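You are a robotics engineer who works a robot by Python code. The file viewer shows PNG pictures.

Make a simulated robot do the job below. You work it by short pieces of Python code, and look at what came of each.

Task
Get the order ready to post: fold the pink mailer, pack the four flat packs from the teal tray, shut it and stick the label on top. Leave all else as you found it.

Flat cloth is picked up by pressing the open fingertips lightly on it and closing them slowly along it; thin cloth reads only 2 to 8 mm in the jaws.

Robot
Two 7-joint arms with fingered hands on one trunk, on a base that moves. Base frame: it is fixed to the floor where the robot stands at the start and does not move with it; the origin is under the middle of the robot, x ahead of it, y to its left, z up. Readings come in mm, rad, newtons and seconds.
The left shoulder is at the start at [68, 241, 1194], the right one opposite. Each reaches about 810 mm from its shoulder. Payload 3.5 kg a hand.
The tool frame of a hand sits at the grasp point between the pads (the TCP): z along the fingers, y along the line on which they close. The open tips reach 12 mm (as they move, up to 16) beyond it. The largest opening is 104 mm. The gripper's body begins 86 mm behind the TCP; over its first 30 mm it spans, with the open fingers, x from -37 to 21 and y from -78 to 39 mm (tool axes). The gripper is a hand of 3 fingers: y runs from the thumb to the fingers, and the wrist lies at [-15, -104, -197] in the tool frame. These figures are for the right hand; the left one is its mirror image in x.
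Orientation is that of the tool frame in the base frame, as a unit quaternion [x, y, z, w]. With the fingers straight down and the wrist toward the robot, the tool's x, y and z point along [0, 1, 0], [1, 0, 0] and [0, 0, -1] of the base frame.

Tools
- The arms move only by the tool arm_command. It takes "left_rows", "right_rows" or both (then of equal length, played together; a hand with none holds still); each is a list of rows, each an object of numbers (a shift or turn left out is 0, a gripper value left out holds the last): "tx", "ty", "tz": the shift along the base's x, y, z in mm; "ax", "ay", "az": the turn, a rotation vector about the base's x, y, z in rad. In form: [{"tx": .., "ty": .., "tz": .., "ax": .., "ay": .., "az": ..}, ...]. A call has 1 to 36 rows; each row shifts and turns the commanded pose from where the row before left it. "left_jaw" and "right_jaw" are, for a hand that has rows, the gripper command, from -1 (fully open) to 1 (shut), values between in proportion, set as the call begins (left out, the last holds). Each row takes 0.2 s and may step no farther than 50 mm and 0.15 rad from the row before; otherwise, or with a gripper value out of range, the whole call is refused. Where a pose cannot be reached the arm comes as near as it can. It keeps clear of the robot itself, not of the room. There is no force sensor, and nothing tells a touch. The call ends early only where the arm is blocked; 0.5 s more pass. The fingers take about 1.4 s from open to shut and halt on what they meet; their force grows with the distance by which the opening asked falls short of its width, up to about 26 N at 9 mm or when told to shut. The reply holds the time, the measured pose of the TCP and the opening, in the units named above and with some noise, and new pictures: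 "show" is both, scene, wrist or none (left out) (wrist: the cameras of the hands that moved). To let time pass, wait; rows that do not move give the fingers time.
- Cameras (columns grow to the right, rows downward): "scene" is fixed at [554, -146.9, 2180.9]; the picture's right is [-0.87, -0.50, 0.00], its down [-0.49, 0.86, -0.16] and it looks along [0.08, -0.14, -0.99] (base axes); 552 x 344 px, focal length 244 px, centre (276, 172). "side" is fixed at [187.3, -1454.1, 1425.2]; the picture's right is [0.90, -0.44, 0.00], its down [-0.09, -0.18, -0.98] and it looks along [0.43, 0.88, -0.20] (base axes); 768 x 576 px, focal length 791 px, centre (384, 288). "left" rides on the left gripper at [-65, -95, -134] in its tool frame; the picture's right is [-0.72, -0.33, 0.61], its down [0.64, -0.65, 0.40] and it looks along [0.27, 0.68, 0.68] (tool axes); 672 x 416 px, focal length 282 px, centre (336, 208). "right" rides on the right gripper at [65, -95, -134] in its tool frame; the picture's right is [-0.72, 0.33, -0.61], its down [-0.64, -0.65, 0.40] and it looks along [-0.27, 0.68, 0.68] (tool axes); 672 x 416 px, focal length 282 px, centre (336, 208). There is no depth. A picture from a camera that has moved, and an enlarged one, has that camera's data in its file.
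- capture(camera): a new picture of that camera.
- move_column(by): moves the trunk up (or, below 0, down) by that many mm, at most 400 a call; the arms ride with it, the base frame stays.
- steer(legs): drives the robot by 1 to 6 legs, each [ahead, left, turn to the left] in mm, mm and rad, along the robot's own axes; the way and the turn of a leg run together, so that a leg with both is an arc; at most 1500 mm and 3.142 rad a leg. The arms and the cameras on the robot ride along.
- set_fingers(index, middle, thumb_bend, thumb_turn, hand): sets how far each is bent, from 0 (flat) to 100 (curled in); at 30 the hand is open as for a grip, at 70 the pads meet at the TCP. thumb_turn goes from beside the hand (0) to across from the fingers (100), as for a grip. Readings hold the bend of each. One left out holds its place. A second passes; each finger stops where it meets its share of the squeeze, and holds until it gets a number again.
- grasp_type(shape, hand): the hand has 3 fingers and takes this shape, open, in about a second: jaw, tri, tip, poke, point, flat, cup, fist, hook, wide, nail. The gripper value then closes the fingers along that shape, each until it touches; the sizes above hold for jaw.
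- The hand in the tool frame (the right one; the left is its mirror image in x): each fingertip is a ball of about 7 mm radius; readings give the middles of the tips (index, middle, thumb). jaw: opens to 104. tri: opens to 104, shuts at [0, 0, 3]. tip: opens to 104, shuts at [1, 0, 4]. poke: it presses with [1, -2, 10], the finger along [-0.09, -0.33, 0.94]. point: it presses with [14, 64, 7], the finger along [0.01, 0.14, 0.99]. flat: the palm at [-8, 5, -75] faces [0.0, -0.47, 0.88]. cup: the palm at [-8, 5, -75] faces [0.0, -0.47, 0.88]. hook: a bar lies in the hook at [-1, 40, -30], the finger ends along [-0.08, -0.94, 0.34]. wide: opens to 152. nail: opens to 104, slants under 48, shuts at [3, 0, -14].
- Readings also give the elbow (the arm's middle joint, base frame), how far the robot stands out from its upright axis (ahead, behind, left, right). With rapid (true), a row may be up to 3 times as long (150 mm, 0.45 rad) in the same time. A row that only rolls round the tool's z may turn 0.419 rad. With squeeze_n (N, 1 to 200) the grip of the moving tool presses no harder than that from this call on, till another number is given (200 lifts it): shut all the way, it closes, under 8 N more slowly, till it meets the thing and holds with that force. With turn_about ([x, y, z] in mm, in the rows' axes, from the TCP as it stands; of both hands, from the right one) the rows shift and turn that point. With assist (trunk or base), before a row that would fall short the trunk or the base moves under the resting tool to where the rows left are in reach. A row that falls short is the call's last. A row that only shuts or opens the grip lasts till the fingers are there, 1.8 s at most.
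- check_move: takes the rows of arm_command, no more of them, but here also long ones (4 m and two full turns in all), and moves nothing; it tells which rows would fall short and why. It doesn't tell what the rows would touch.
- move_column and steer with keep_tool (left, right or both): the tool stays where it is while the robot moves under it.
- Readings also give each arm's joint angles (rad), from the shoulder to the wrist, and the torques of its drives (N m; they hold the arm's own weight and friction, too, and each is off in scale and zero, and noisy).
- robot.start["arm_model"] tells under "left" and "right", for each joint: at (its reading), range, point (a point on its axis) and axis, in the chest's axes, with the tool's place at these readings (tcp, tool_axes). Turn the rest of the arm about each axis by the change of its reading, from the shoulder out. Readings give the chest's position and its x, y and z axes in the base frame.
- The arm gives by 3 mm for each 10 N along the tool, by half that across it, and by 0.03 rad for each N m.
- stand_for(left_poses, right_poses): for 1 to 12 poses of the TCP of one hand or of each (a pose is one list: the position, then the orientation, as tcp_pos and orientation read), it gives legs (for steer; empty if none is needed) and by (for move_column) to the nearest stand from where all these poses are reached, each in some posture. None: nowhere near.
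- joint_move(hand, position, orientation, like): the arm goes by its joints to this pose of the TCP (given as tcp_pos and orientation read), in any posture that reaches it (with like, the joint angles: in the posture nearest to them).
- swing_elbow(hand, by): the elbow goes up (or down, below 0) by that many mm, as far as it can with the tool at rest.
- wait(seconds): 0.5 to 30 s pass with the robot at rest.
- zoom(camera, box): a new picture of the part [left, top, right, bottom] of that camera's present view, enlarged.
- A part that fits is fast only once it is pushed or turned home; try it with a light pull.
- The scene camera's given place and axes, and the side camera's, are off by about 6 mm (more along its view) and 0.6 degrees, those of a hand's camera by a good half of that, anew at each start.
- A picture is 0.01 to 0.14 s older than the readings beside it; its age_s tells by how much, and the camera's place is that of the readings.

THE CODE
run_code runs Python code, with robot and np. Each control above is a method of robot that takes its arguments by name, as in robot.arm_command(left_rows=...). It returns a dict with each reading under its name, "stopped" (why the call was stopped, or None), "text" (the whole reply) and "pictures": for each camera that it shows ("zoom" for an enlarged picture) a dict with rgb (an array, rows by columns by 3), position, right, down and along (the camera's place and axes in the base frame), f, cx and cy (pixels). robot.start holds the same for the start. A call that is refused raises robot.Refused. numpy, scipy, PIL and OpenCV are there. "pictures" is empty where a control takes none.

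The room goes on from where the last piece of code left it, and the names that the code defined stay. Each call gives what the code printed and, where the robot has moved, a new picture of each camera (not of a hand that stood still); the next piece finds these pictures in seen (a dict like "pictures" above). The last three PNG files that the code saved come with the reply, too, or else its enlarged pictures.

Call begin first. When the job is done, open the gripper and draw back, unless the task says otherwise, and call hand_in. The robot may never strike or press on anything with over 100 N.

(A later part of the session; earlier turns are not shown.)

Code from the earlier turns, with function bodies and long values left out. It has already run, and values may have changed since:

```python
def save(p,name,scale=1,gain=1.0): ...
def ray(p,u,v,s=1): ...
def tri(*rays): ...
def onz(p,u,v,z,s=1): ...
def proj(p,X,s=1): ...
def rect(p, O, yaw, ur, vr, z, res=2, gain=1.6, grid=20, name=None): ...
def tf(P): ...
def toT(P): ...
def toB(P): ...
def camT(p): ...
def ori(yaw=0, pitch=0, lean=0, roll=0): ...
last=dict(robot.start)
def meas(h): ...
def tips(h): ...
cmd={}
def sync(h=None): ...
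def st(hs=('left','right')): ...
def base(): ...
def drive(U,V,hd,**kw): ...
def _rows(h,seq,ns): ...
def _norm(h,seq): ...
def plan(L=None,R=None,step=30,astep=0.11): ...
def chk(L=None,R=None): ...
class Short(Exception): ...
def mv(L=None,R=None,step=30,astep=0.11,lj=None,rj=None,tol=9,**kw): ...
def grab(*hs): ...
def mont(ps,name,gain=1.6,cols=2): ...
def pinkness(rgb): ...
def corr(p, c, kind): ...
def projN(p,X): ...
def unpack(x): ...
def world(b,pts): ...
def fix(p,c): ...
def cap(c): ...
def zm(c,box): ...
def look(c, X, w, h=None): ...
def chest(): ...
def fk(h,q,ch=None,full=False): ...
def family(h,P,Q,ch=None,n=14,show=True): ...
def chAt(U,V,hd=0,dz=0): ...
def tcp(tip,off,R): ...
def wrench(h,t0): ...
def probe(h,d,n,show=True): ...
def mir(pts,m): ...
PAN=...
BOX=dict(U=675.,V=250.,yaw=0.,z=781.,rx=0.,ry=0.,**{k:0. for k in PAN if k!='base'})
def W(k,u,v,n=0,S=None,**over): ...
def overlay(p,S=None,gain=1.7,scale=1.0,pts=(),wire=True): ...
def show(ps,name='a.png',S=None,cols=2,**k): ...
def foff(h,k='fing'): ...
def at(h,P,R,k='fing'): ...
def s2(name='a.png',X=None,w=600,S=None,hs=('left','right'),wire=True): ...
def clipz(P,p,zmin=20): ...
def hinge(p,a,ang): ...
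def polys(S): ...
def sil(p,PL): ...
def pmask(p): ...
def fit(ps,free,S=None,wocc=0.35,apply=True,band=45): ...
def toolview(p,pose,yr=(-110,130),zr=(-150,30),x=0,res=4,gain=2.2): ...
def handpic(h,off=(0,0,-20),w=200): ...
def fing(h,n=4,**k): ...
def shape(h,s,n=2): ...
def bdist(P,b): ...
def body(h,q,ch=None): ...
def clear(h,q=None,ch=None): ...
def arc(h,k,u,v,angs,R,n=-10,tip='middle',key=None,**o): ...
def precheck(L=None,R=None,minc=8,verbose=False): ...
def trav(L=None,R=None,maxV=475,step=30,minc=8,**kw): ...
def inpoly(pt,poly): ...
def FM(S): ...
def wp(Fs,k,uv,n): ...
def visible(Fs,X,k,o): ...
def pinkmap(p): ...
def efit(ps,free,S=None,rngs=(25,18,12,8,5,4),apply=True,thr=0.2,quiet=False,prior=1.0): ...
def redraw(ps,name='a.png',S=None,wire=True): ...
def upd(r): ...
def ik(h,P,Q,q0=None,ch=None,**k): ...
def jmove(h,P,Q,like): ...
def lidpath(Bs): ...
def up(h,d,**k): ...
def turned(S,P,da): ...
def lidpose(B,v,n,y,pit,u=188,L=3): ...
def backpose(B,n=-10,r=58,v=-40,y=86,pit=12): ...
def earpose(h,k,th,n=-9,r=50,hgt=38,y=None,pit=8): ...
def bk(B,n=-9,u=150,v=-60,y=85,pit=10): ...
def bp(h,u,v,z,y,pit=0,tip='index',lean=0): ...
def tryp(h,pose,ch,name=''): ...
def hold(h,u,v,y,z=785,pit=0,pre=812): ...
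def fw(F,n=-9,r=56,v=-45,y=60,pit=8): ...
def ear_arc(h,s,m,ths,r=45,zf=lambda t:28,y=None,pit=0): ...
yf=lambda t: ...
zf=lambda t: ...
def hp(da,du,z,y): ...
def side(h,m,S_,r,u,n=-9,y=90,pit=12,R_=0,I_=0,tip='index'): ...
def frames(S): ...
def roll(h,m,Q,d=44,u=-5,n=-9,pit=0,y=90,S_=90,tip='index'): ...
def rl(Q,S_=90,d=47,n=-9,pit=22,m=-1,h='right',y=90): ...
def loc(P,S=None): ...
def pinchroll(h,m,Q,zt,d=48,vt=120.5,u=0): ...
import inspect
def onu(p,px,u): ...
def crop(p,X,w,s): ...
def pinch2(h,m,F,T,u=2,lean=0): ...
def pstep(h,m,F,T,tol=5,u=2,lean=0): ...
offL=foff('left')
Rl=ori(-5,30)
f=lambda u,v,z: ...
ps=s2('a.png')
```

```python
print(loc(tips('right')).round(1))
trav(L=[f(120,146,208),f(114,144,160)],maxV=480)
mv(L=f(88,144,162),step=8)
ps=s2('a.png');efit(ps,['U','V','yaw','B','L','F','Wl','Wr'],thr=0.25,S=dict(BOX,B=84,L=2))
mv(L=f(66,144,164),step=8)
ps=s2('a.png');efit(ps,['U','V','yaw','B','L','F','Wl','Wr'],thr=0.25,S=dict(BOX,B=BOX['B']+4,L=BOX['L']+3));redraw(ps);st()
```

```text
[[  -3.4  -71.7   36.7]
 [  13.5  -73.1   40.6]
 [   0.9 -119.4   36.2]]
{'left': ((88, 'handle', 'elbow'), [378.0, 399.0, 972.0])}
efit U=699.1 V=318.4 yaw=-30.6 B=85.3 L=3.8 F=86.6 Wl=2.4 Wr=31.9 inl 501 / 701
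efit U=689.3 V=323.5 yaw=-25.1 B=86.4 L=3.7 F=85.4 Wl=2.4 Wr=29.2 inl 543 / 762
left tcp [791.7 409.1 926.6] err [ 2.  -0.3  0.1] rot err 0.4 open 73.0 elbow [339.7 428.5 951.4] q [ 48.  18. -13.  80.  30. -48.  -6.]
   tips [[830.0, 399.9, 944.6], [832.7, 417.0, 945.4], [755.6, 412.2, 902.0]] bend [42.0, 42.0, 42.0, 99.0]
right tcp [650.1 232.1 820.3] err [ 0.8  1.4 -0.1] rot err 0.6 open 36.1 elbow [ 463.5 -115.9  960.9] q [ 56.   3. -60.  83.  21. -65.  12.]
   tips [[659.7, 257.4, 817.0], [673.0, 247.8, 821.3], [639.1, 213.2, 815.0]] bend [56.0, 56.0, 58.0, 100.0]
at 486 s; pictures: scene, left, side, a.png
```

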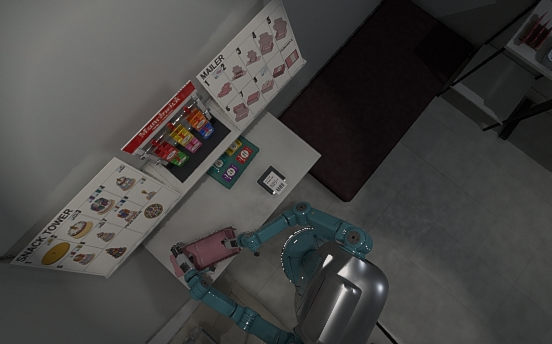

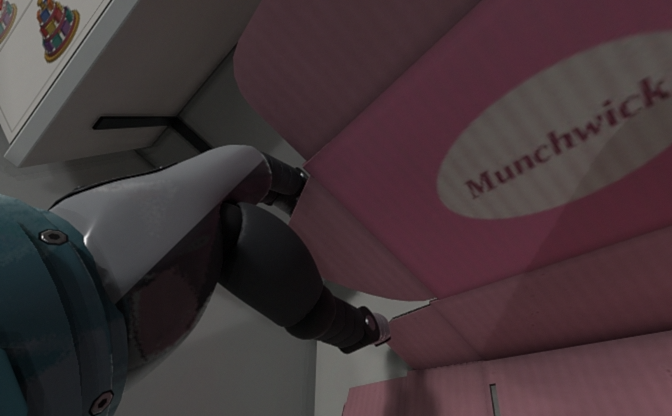

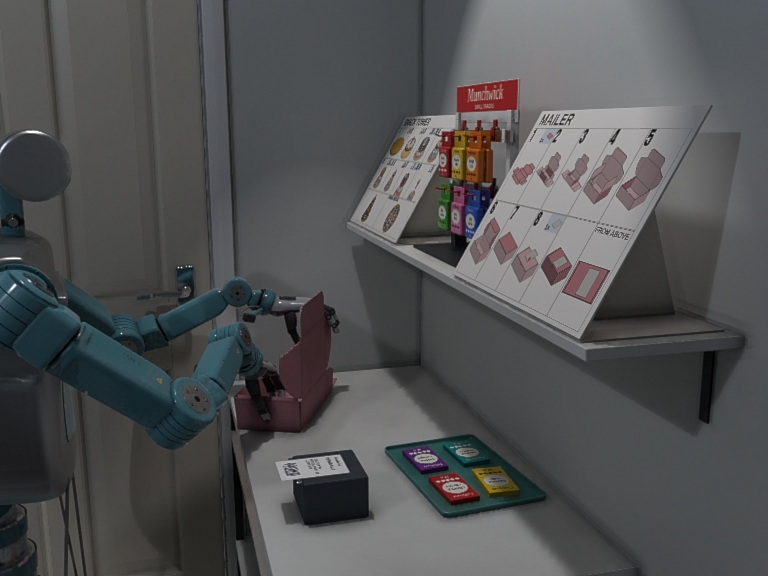

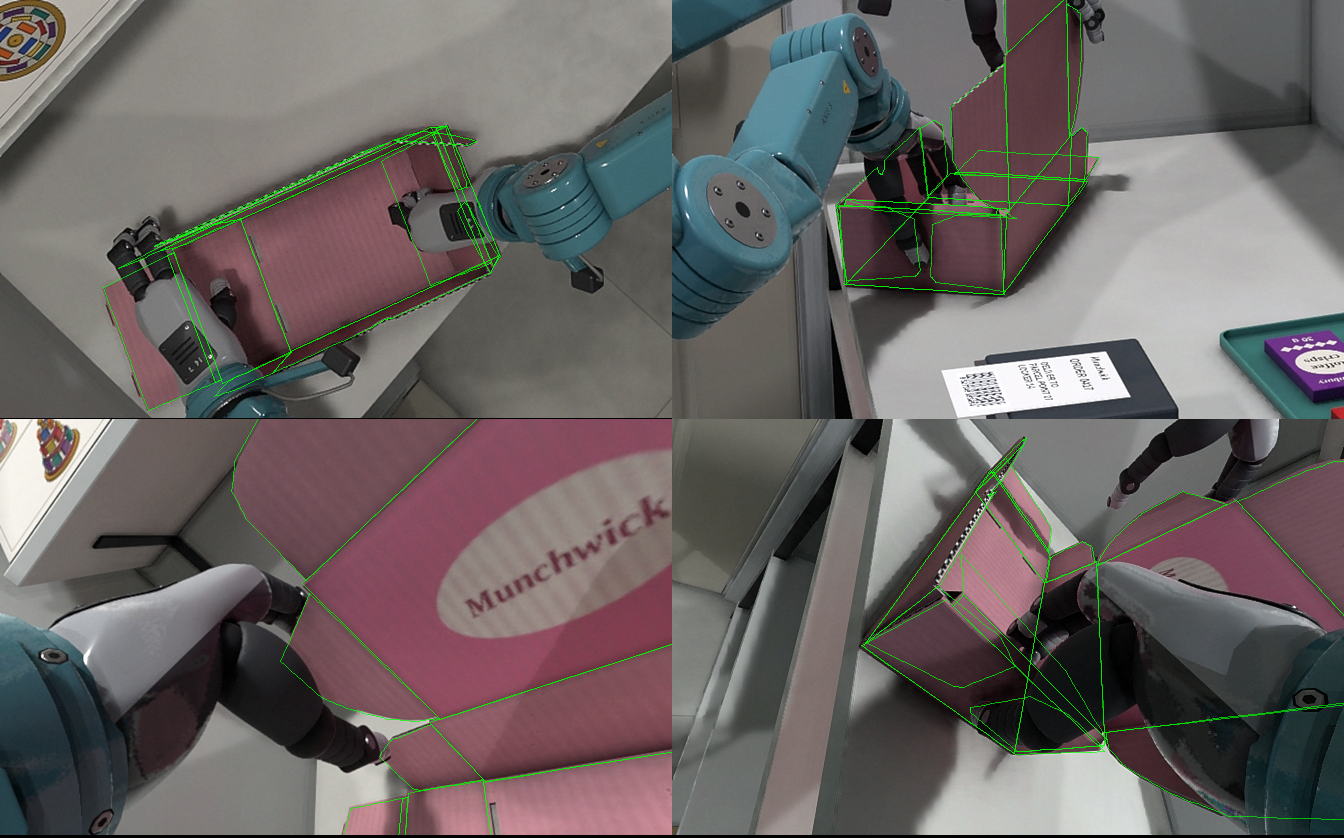

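```python
t=loc(tips('right'));print(t.round(1));u0=float(t[:,0].mean())-1
for ph,vt in ((44,123),(50,123),(56,123),(62,123),(68,122.5)):
    a=np.radians(ph);F=(109-52*np.cos(a),74-52*np.sin(a))
    if not pstep('right',-1,F,(vt,F[1]-3),u=u0,lean=-12,tol=4): break
ps=s2('a.png');efit(ps,['U','V','yaw','B','L','F','Wl','Wr'],thr=0.25)
q1=look('right',W('base',-60,-108,72),70)
q2=look('left',W('base',0,-95,20),200)
q3=look('side',W('base',0,-112,45),200)
mont([q1,q2,q3,look('scene',W('base',0,-90,60),240)],'a.png',gain=2.2)
```

```text
[[   1.2  -72.4   36. ]
 [  17.3  -75.5   40.3]
 [   1.3 -121.1   34. ]]
[71.6 37.9] -> [[-71.2, 35.5], [-73.4, 40.3], [-119.3, 36.0]] err [-0.9  0.2  0.2] open 36.2 asked 36 t6 0.55
[75.6 34.2] -> [[-77.9, 33.4], [-77.2, 37.0], [-116.9, 33.3]] err [ 0.3 -0.3  0.8] open 30.5 asked 33 t6 0.45
[79.9 30.9] -> [[-81.6, 29.6], [-82.0, 33.0], [-117.0, 29.7]] err [0.5 0.4 0.7] open 26.1 asked 28 t6 0.34
[84.6 28.1] -> [[-86.4, 26.9], [-86.2, 30.9], [-116.8, 28.0]] err [0.9 0.1 1.6] open 19.6 asked 24 t6 0.35
[89.5 25.8] -> [[-91.7, 24.1], [-91.5, 26.5], [-117.4, 24.7]] err [-0.  -0.4  0.5] open 17.9 asked 18 t6 0.22
efit U=689.8 V=326.8 yaw=-24.0 B=87.7 L=1.3 F=86.5 Wl=1.8 Wr=28.6 inl 483 / 664
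at 492 s; pictures: scene, right, side, a.png
```

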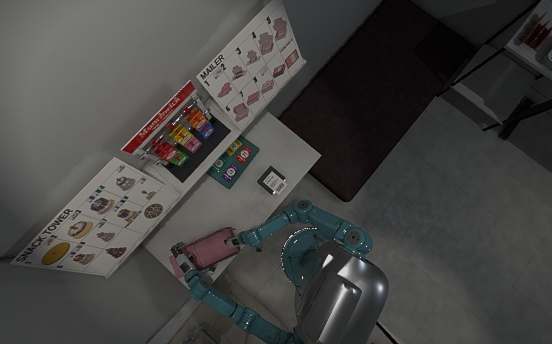

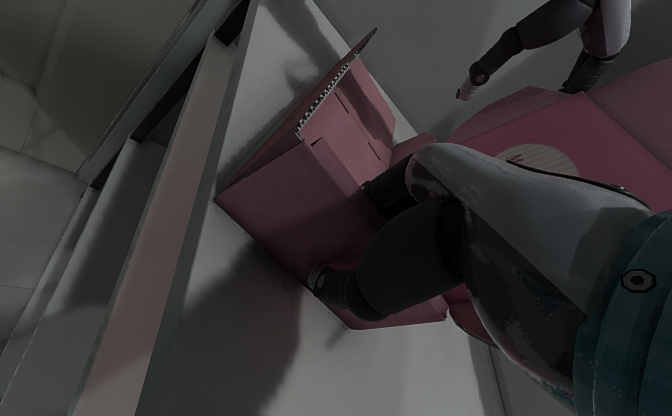

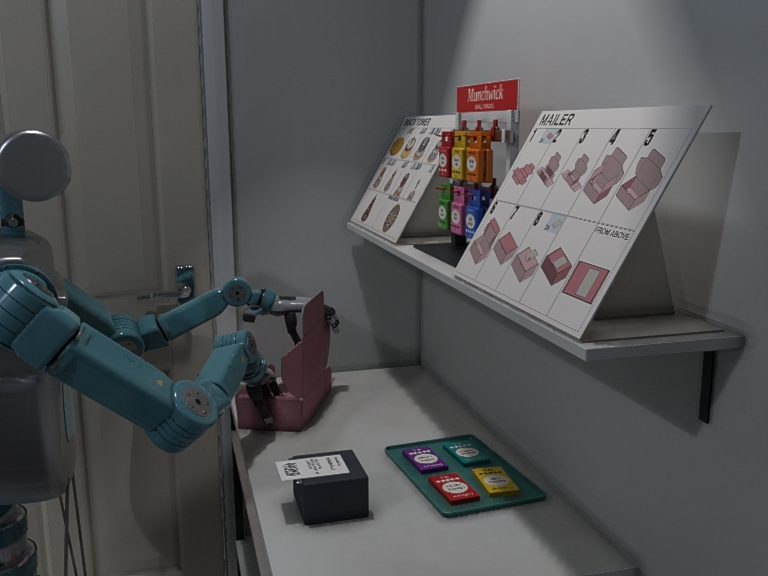

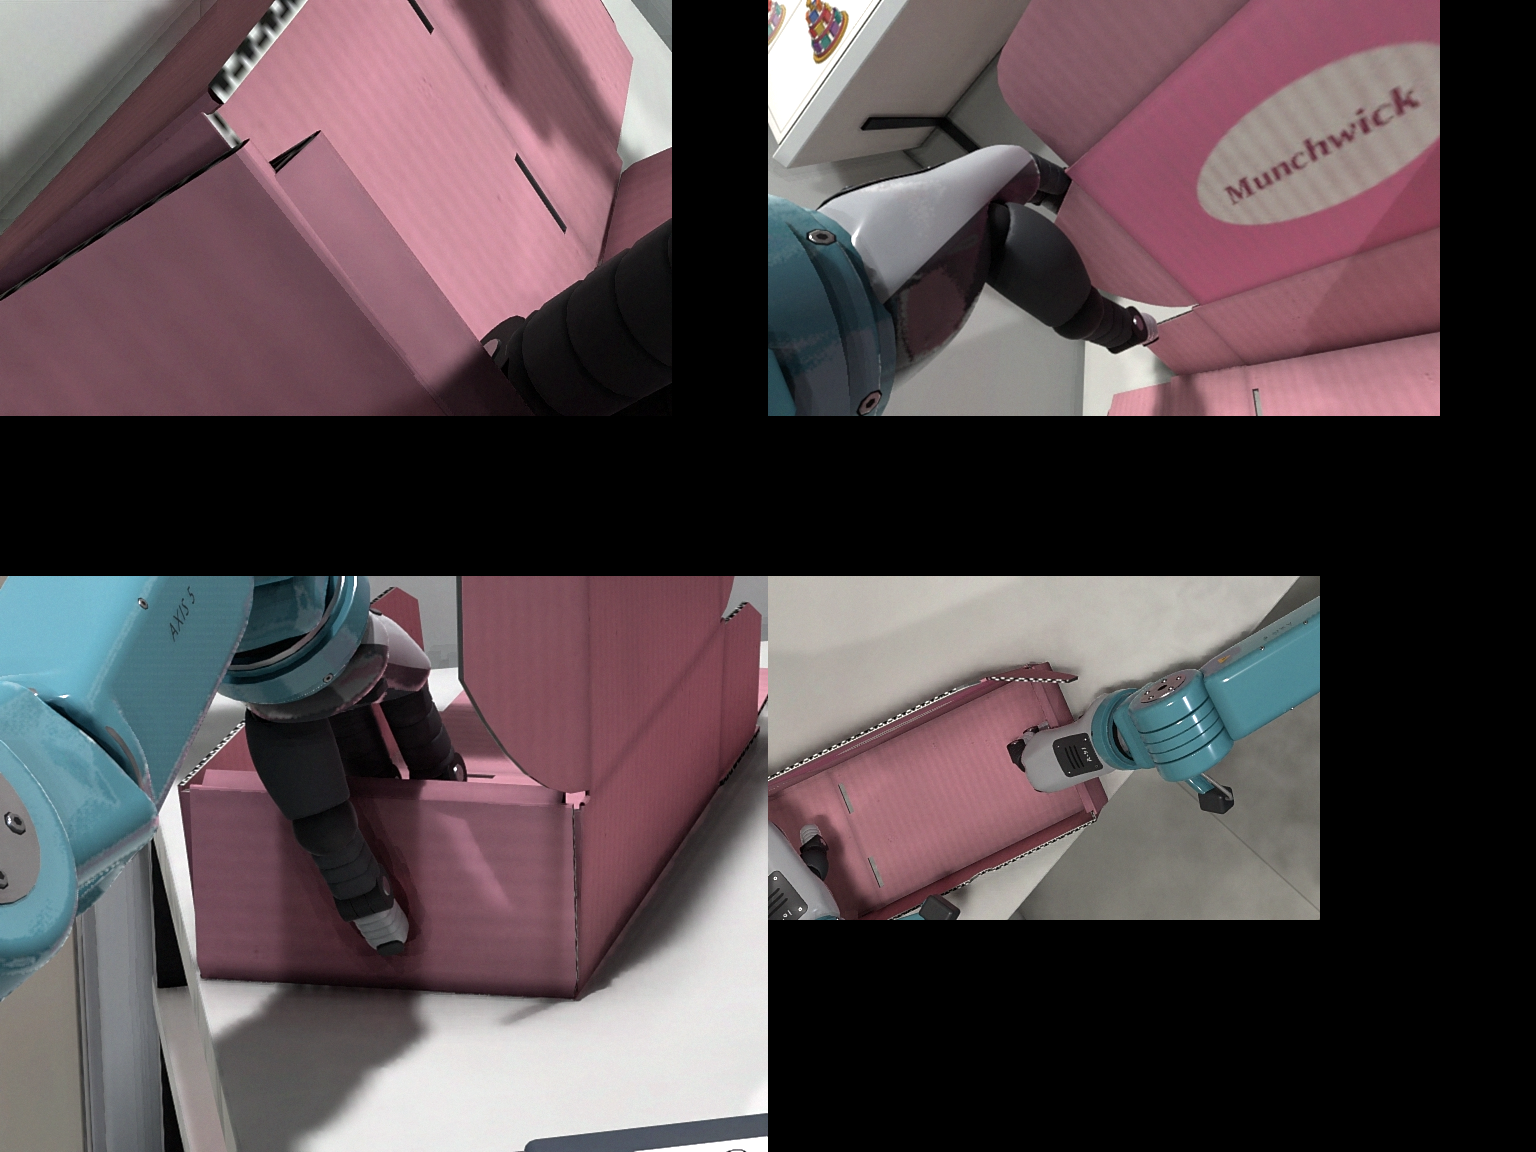

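```python
print(loc(tips('right')).round(1))
p,R=cmd['right']
vdir=W('base',0,1,0)-W('base',0,0,0)
for w_,dv,dz in ((13,-2.5,-1),(8,-4.5,-2),(3,-4.5,-2)):
    mv(R=[(p+vdir*dv+[0,0,dz],R)]*2,rj=1-w_/52,step=2,tol=20)
    print(w_,last['right_opening'],loc(tips('right')).round(1).tolist(),(meas('right')[0]-cmd['right'][0]).round(1),last['right_bend'])
ps=s2('a.png');efit(ps,['U','V','yaw','B','L','F','Wl','Wr'],thr=0.25)
q1=look('right',W('base',-60,-108,72),70)
q3=look('side',W('base',0,-112,45),200)
mont([q1,q3,look('scene',W('base',0,-90,60),240)],'a.png',gain=2.2)
```

```text
[[  -0.8  -94.9   24.1]
 [  16.4  -95.    26.5]
 [   4.5 -120.7   24.7]]
13 13.5 [[-0.4, -98.6, 24.5], [14.2, -99.0, 27.7], [3.6, -120.4, 24.6]] [-0.4  0.4  1.1] [67.0, 66.0, 66.0, 100.0]
8 11.3 [[-0.8, -99.4, 22.8], [14.2, -100.1, 26.4], [3.2, -119.6, 23.9]] [-0.2  1.6  0.4] [68.0, 66.0, 67.0, 100.0]
3 9.1 [[-2.0, -101.3, 22.9], [14.2, -100.1, 26.5], [3.2, -119.6, 24.0]] [-0.2  1.6  0.5] [68.0, 67.0, 68.0, 100.0]
efit U=688.7 V=325.5 yaw=-24.0 B=87.3 L=1.6 F=86.5 Wl=2.3 Wr=28.5 inl 502 / 668
at 495 s; pictures: scene, right, side, a.png
```

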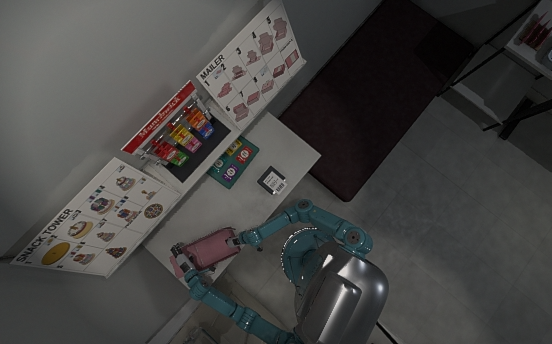

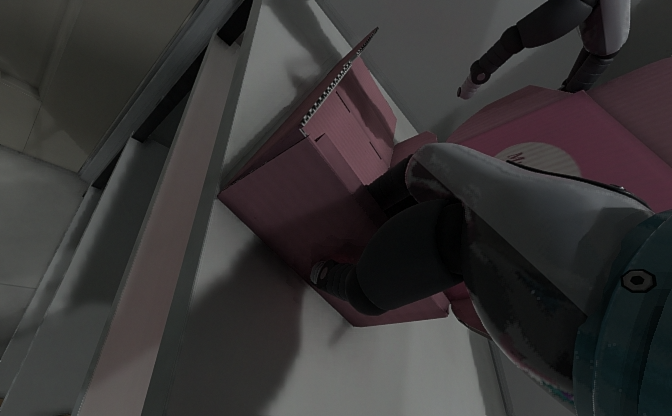

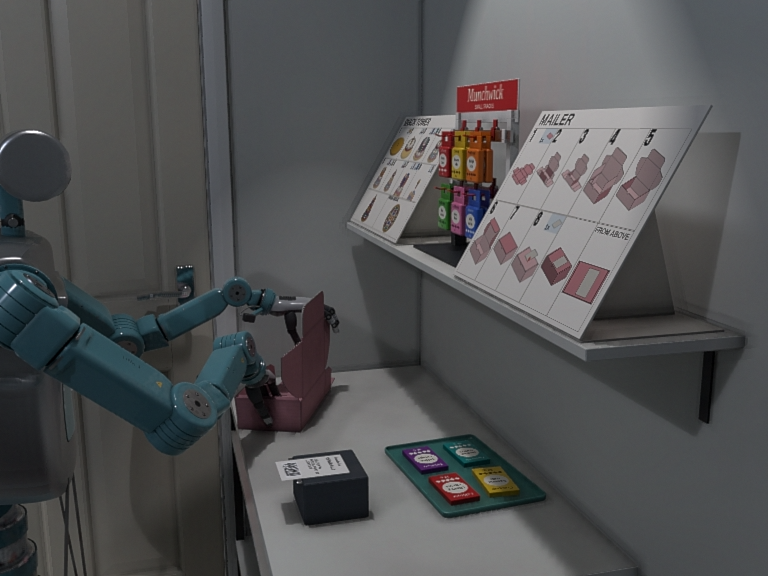

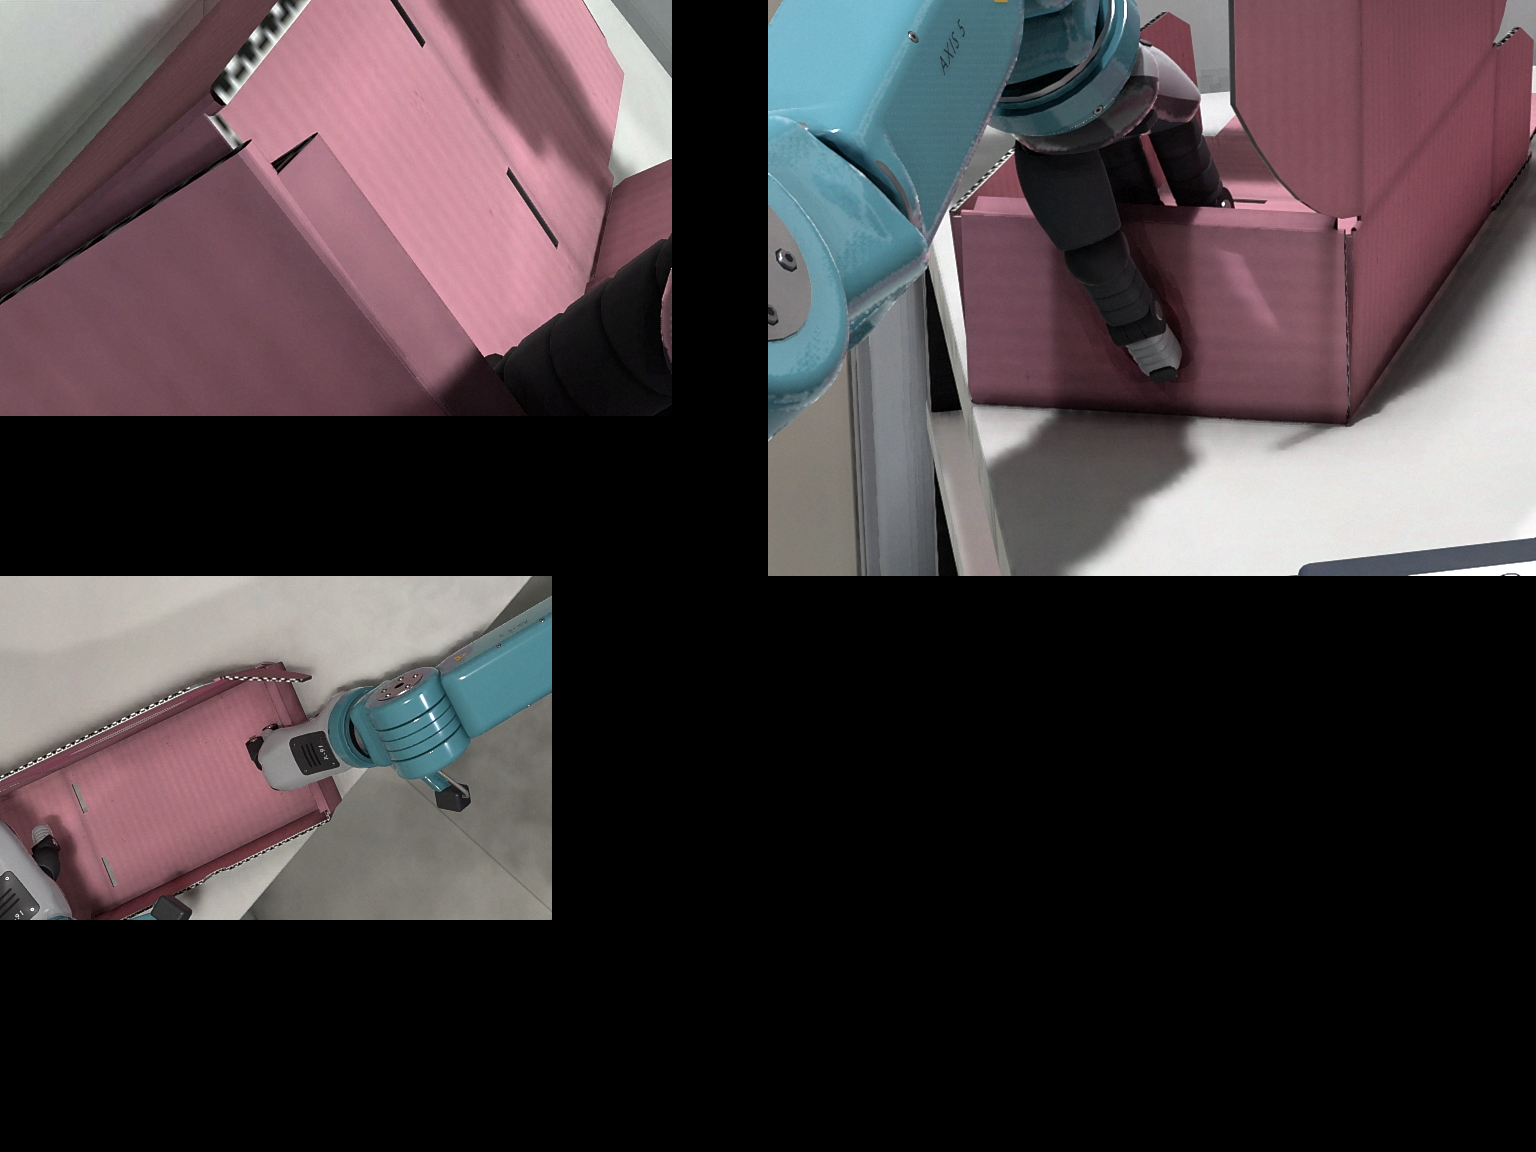

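```python
BOX.update(Sr=90,Qr=0,Rr=55,Ir=125,Fer=90,Ber=90)
p,R=cmd['left'];udir=W('base',1,0,0)-W('base',0,0,0)
mv(L=(p+udir*22,),step=8)
mv(L=(cmd['left'][0]+[0,0,55],),step=20)
trav(L=[f(30,130,215)],maxV=480)
Rh=ori(BOX['yaw']+5,0)
trav(L=[(W('base',0,40,130),Rh)],maxV=480,lj=1-46/52)
ps=s2('a.png');efit(ps,['U','V','yaw','B','L','F','Wl','Wr'],thr=0.25)
mv(L=(W('base',0,25,35),Rh))
q2=look('left',W('base',0,-100,25),190);save(q2,'b.png',1.5,2.0)
redraw(ps)
```

```text
{'left': ((35, 'handle', 'fore'), [304.0, 461.0, 946.0])}
{'left': ((44, 'handle', 'elbow'), [366.0, 443.0, 986.0])}
efit U=689.3 V=324.8 yaw=-24.1 B=87.1 L=0.6 F=86.5 Wl=1.8 Wr=28.3 inl 544 / 788
at 502 s; pictures: scene, left, side, b.png, a.png
```

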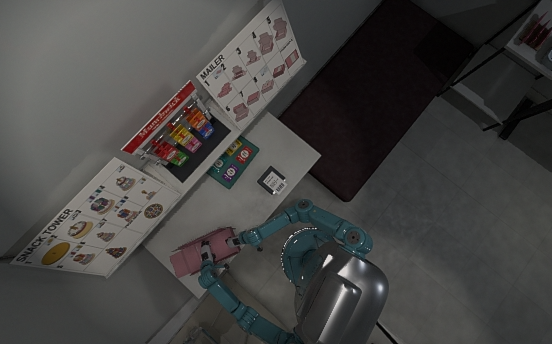

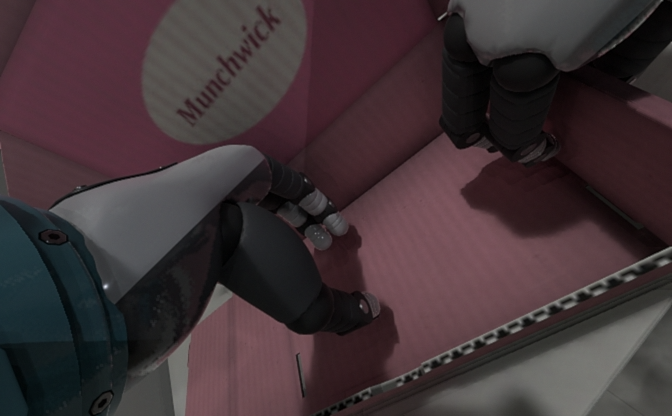

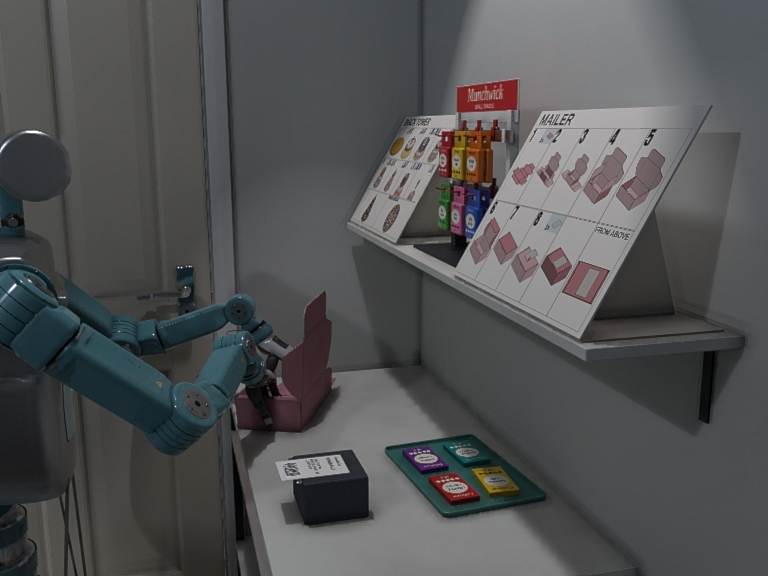

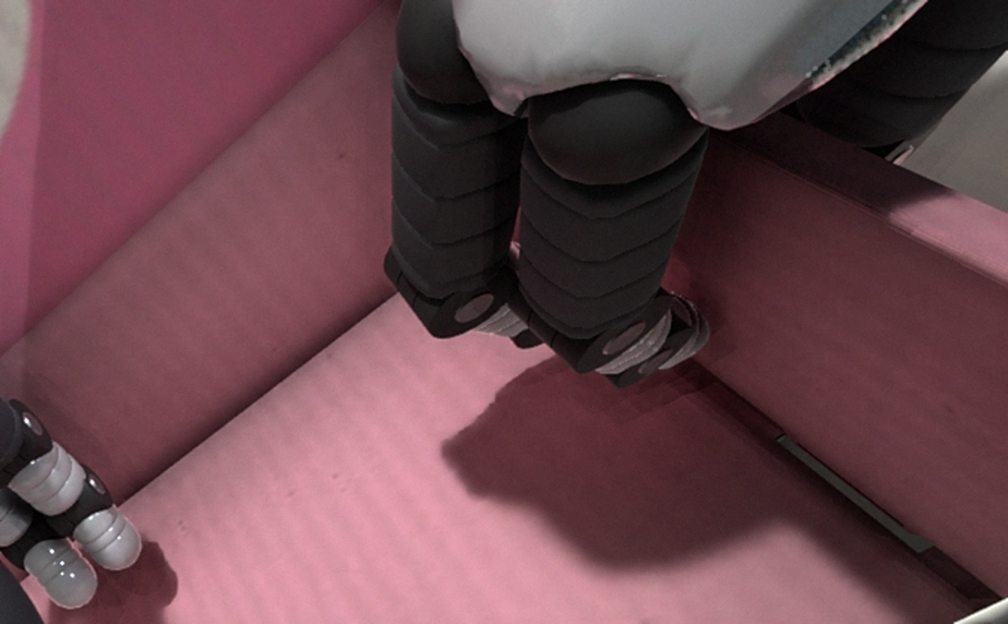

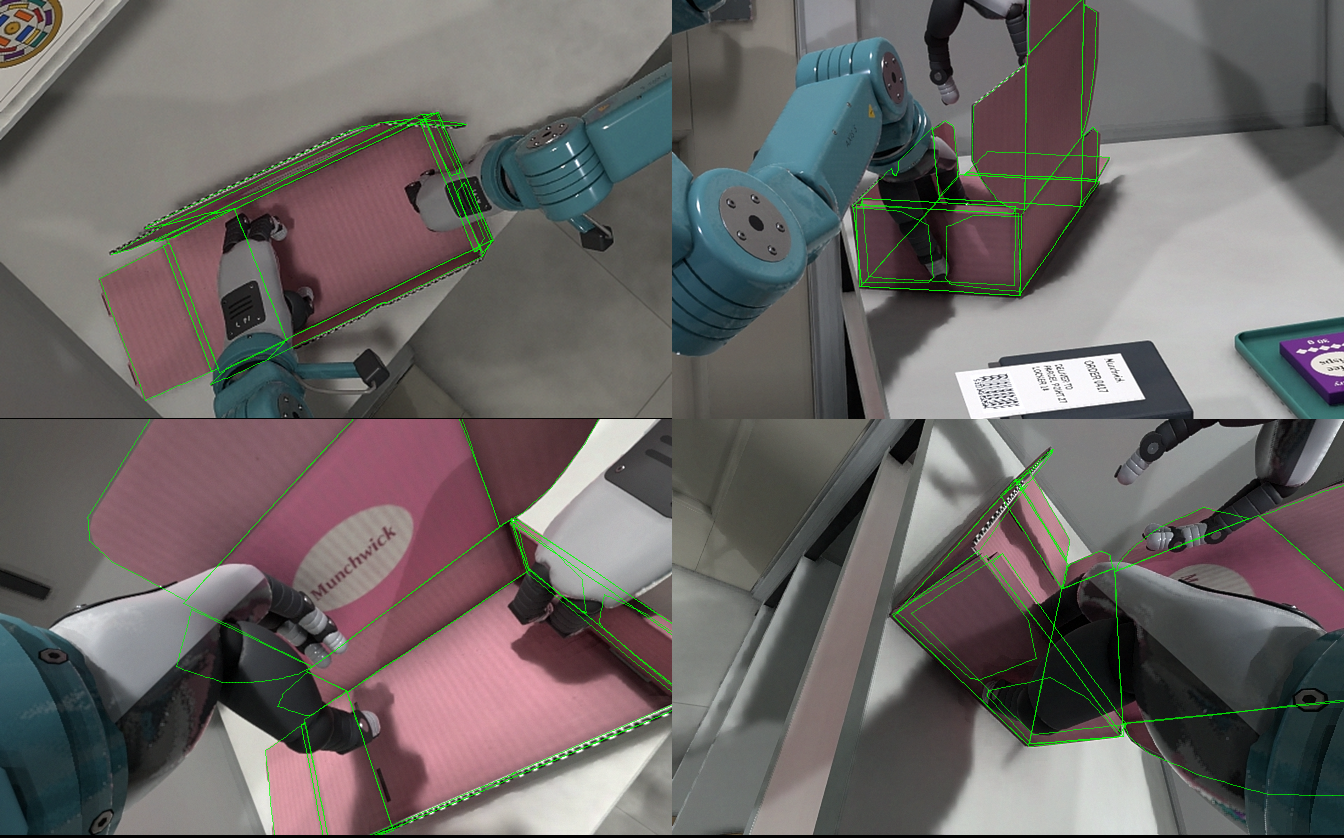

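```python
mv(L=(np.r_[cmd['left'][0][:2],785],),step=7,tol=18)
X=W('base',-36,-106,3)
qa=look('left',X,60)
p,R=cmd['right']
mv(R=[(p+vdir*2,R)]*3,rj=1-17/52,step=2,tol=20)
print(last['right_opening'],loc(tips('right')).round(1).tolist())
qb=look('left',X,60)
qc=look('scene',W('Il',0,255),100);qd=look('left',W('base',-36,106,0),80)
mont([qa,qb,overlay(qc,gain=1.8),qd],'a.png',gain=2.6)
```

```text
18.3 [[-2.2, -92.7, 22.7], [13.2, -93.4, 25.3], [2.6, -124.8, 21.5]]
at 506 s; pictures: scene, right, left, side, a.png
```

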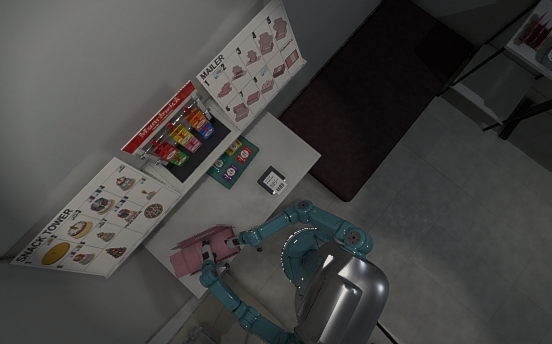

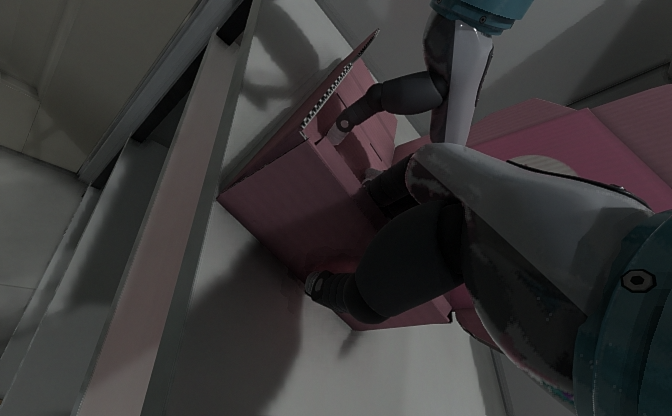

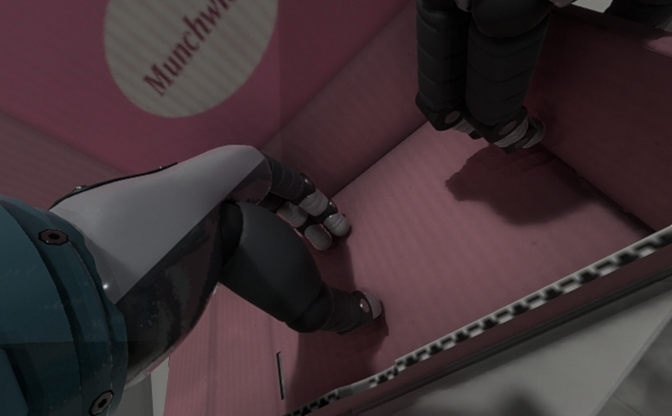

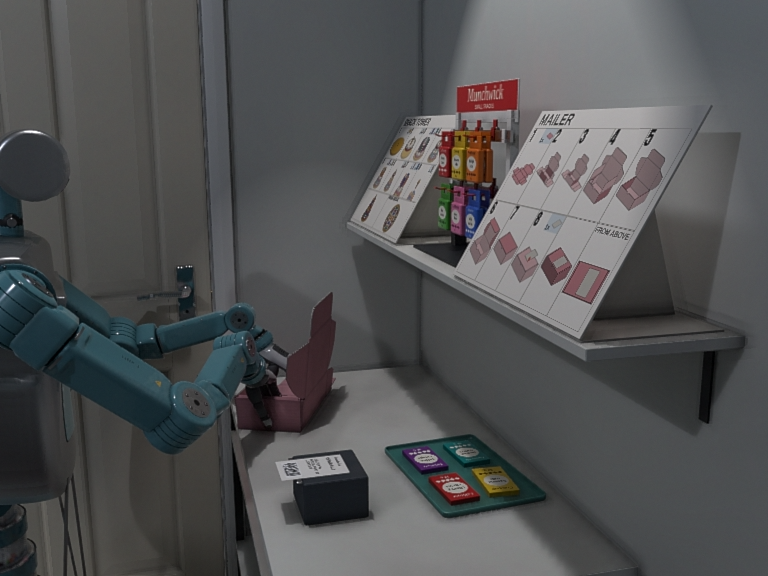

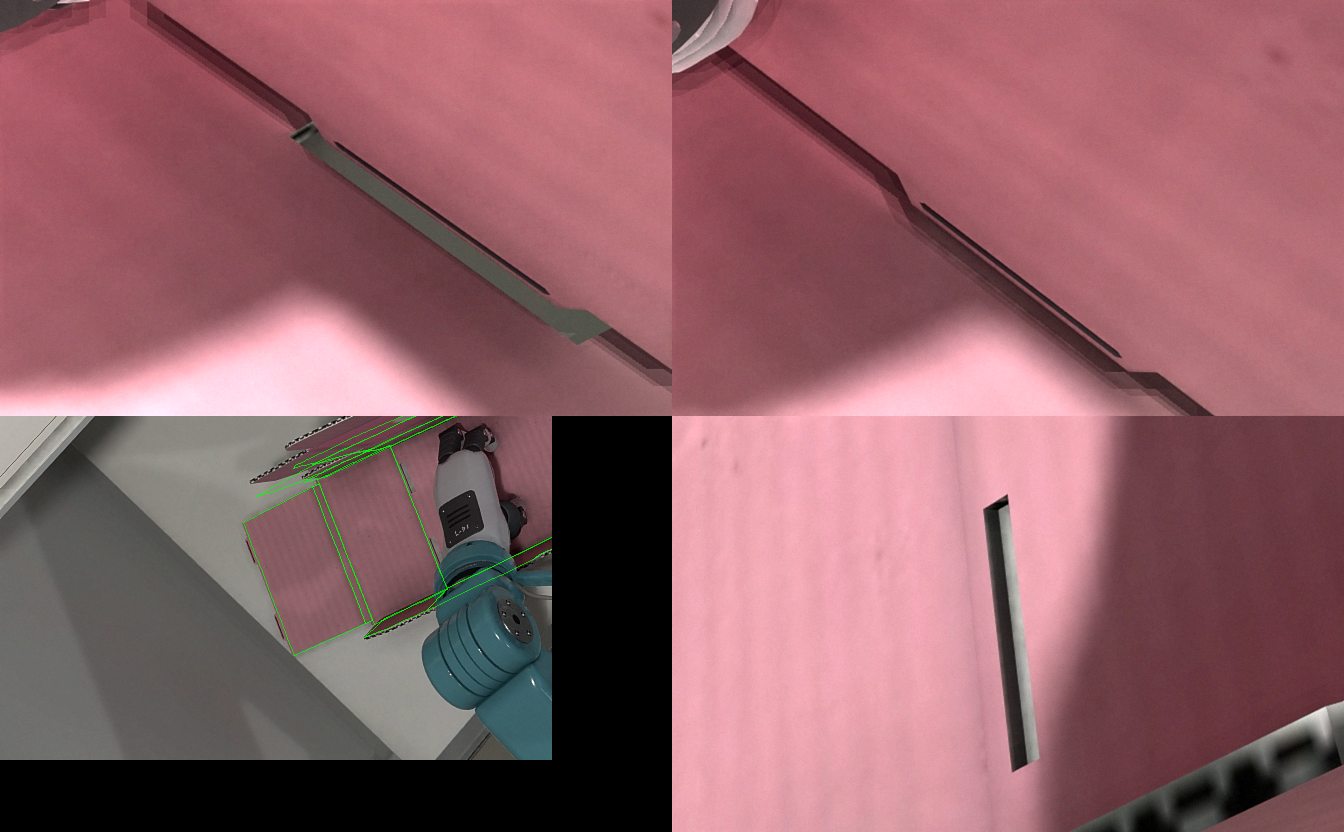

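```python
mv(R=[(p,R)]*2,rj=1-4/52,step=2,tol=20)
print(last['right_opening'],loc(tips('right')).round(1).tolist())
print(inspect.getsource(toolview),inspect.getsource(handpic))
mv(L=(cmd['left'][0]+[0,0,20],),step=7,tol=14)
mv(L=(W('base',-10,40,125),ori(-15,0)),lj=1-10/52)
ps=s2('a.png');efit(ps,['U','V','yaw','B','L','F','Wl','Wr'],thr=0.25)
hp=look('side',meas('left')[0]+[-20,0,55],200)
im=toolview(hp,meas('left'),yr=(-90,90),zr=(-130,25),res=6,gain=3);im.save('b.png');print(last['left_fingertips'],last['left_bend'])
```

```text
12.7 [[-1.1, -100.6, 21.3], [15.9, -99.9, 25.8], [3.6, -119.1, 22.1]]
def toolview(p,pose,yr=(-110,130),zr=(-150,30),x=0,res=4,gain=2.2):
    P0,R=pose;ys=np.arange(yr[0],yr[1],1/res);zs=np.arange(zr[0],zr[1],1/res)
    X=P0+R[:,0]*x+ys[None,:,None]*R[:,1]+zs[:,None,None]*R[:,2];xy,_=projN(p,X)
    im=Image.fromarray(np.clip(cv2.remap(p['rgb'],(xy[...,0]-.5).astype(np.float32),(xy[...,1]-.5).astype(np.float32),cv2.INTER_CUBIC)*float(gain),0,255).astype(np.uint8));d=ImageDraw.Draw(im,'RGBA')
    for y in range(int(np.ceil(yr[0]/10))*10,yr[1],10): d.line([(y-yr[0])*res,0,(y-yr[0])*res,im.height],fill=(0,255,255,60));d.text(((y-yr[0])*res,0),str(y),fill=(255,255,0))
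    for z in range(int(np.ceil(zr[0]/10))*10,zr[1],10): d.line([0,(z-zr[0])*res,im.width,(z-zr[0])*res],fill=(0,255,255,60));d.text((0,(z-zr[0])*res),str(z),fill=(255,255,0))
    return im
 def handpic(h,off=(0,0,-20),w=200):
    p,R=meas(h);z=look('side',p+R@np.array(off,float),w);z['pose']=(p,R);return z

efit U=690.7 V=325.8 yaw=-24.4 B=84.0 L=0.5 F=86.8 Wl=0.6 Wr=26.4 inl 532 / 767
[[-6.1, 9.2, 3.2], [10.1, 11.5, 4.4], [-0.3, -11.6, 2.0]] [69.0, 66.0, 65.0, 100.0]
at 509 s; pictures: scene, right, left, side, a.png, b.png
```

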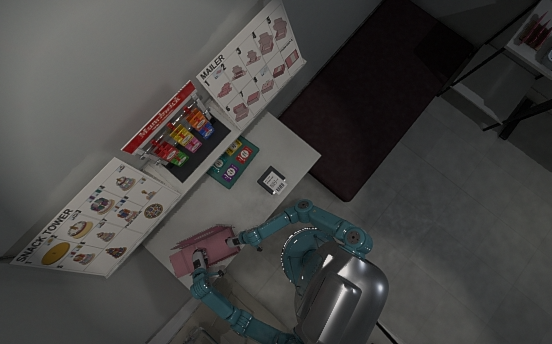

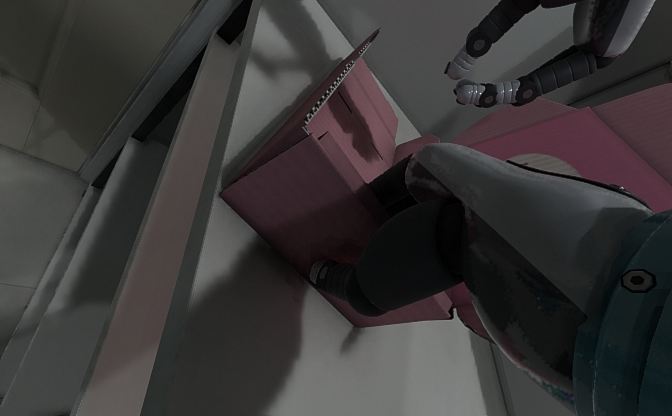

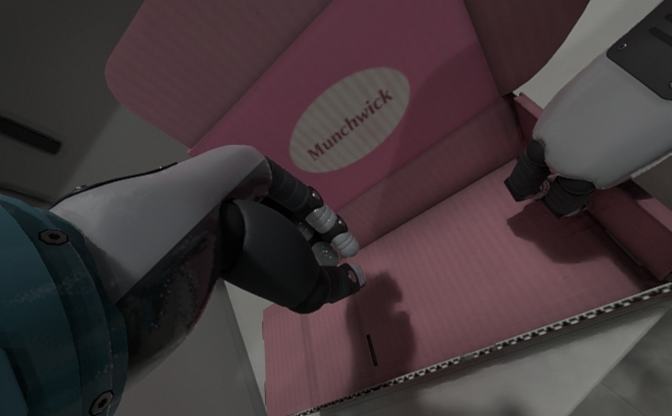

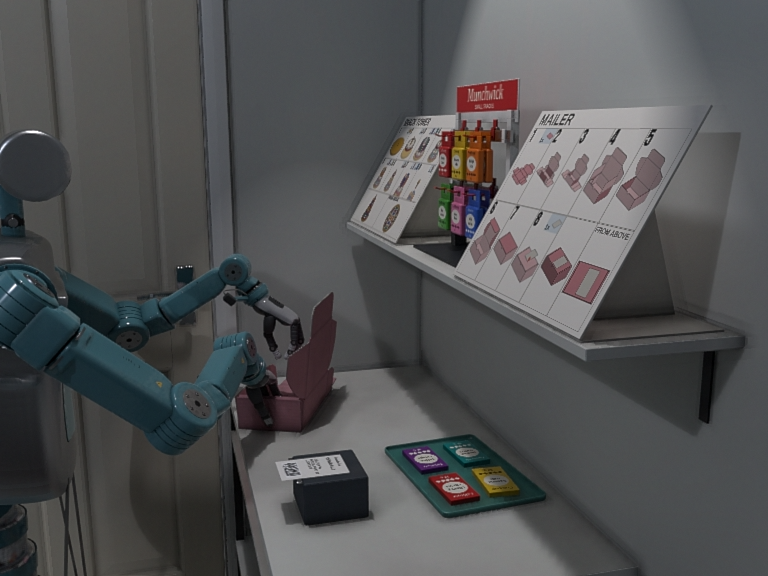

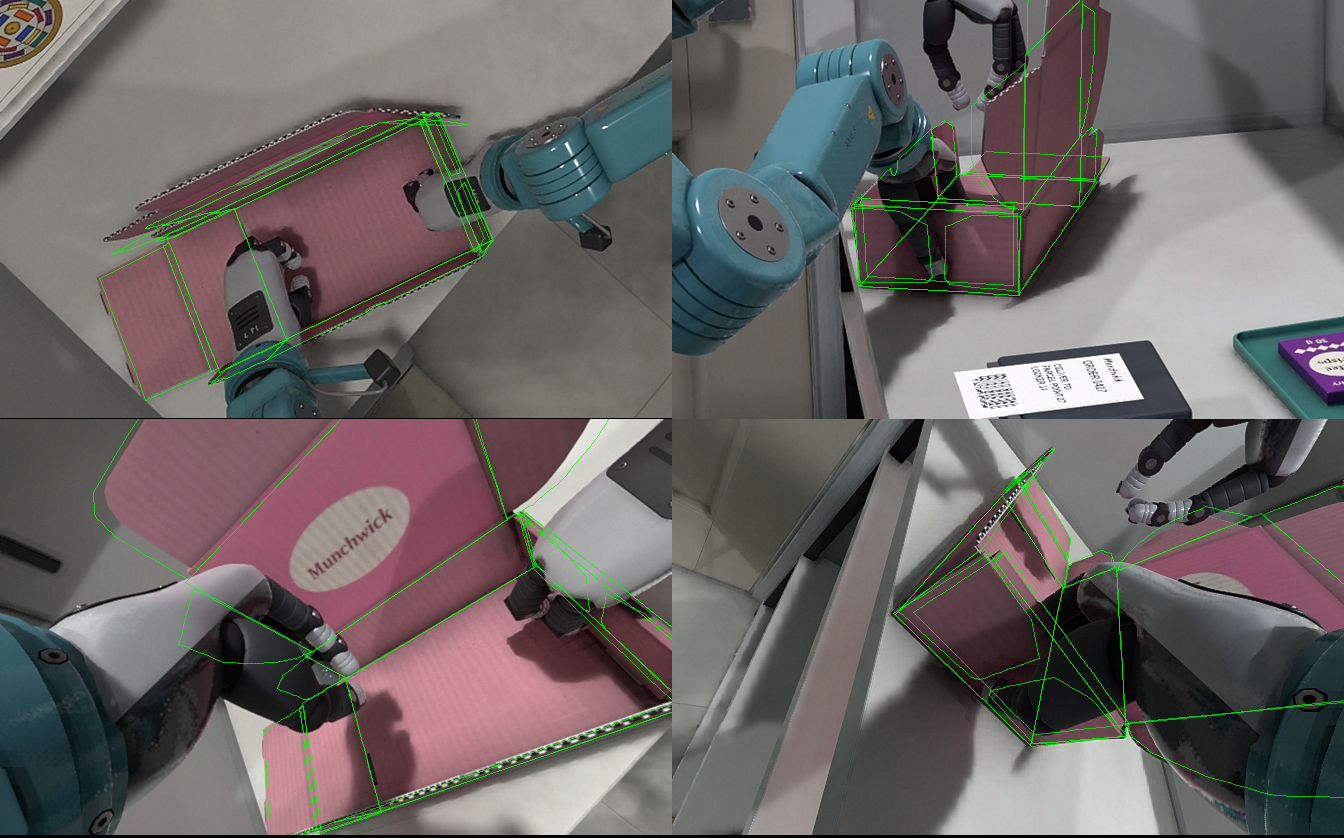

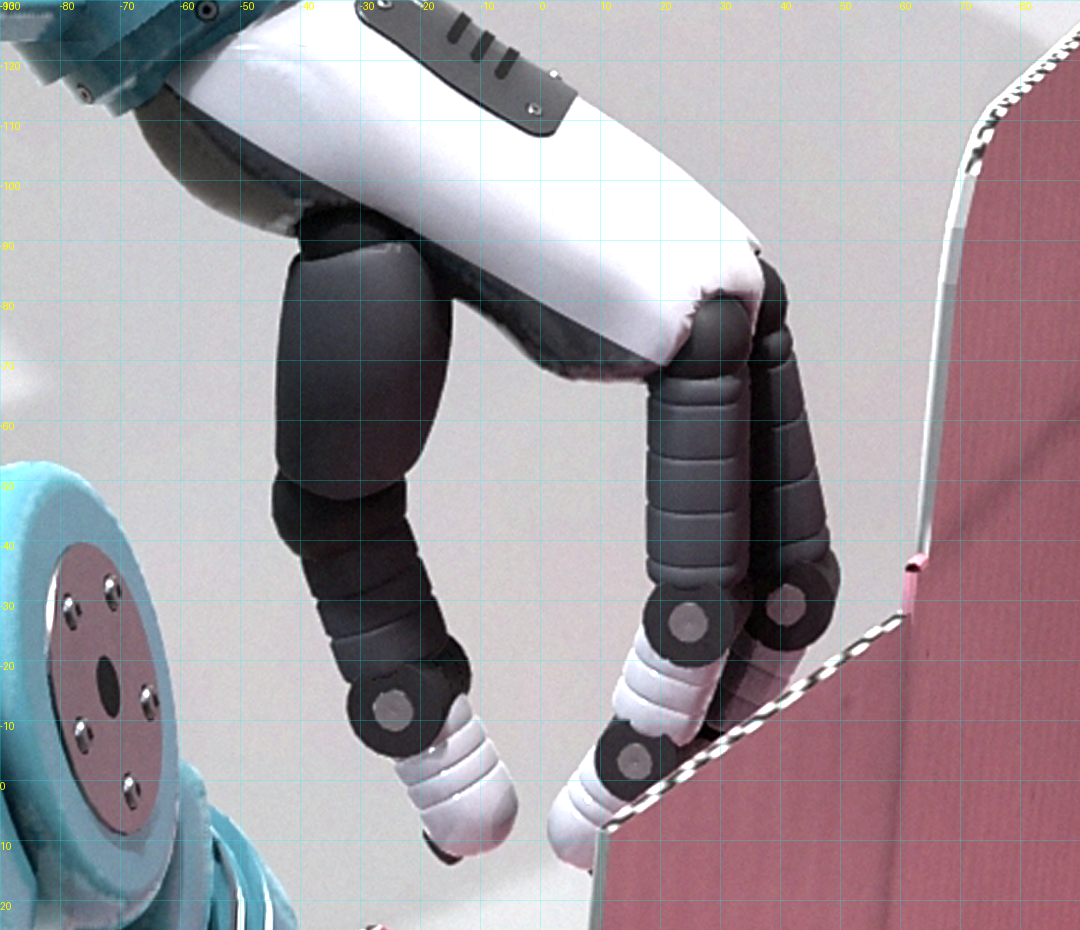

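```python
ps=s2('a.png');efit(ps,['U','V','yaw','B','L','F','Wl','Wr','T'],thr=0.25,S=dict(BOX,B=80,L=0))
t=loc(tips('right'));print(t.round(1));u0=float(t[:,0].mean())-1
pstep('right',-1,(93,24),(122,23),u=u0,lean=-7)
mv(L=(None,),lj=-0.4);mv(L=[(None,)]*3)
offL=foff('left');print(offL)
Rl=ori(-20,30)
f=lambda u,v,z:(tcp(W('base',u,v,z),offL,Rl),Rl)
top=loc(W('T',PAN['T'][3][2][0] if False else 338,0))[0];print('top',top,PAN['T'][3])
precheck(L=[f(40,0,290),f(top[0]+22,-20,290),f(top[0]+16,-20,243),f(top[0]-55,-20,250)],verbose=True)
redraw(ps)
```

```text
efit U=690.6 V=325.7 yaw=-24.3 B=84.2 L=-0.4 F=86.9 Wl=0.9 Wr=27.2 T=2.3 inl 533 / 768
[[  -1.2  -99.1   21.9]
 [  15.4  -99.2   25.3]
 [   3.7 -118.3   22.9]]
[93 24] -> [[-93.1, 23.9], [-91.6, 25.1], [-114.5, 24.7]] err [1.2 1.5 0. ] open 14.2 asked 14 t6 0.51
[ 2.7 43.   3.8]
top [ 95.    0.  267.7] [(274, -98), (274, 98), (320, 97), (333, 91), (338.7, 78), (338.7, -78), (333, -91), (320, -97)]
left min clear (42, 'handle', 'elbow') margin 29 end elbow [315. 442. 939.] [ 43.  21. -14. 115.  37. -71.   2.]
at 513 s; pictures: scene, right, left, side, a.png
```

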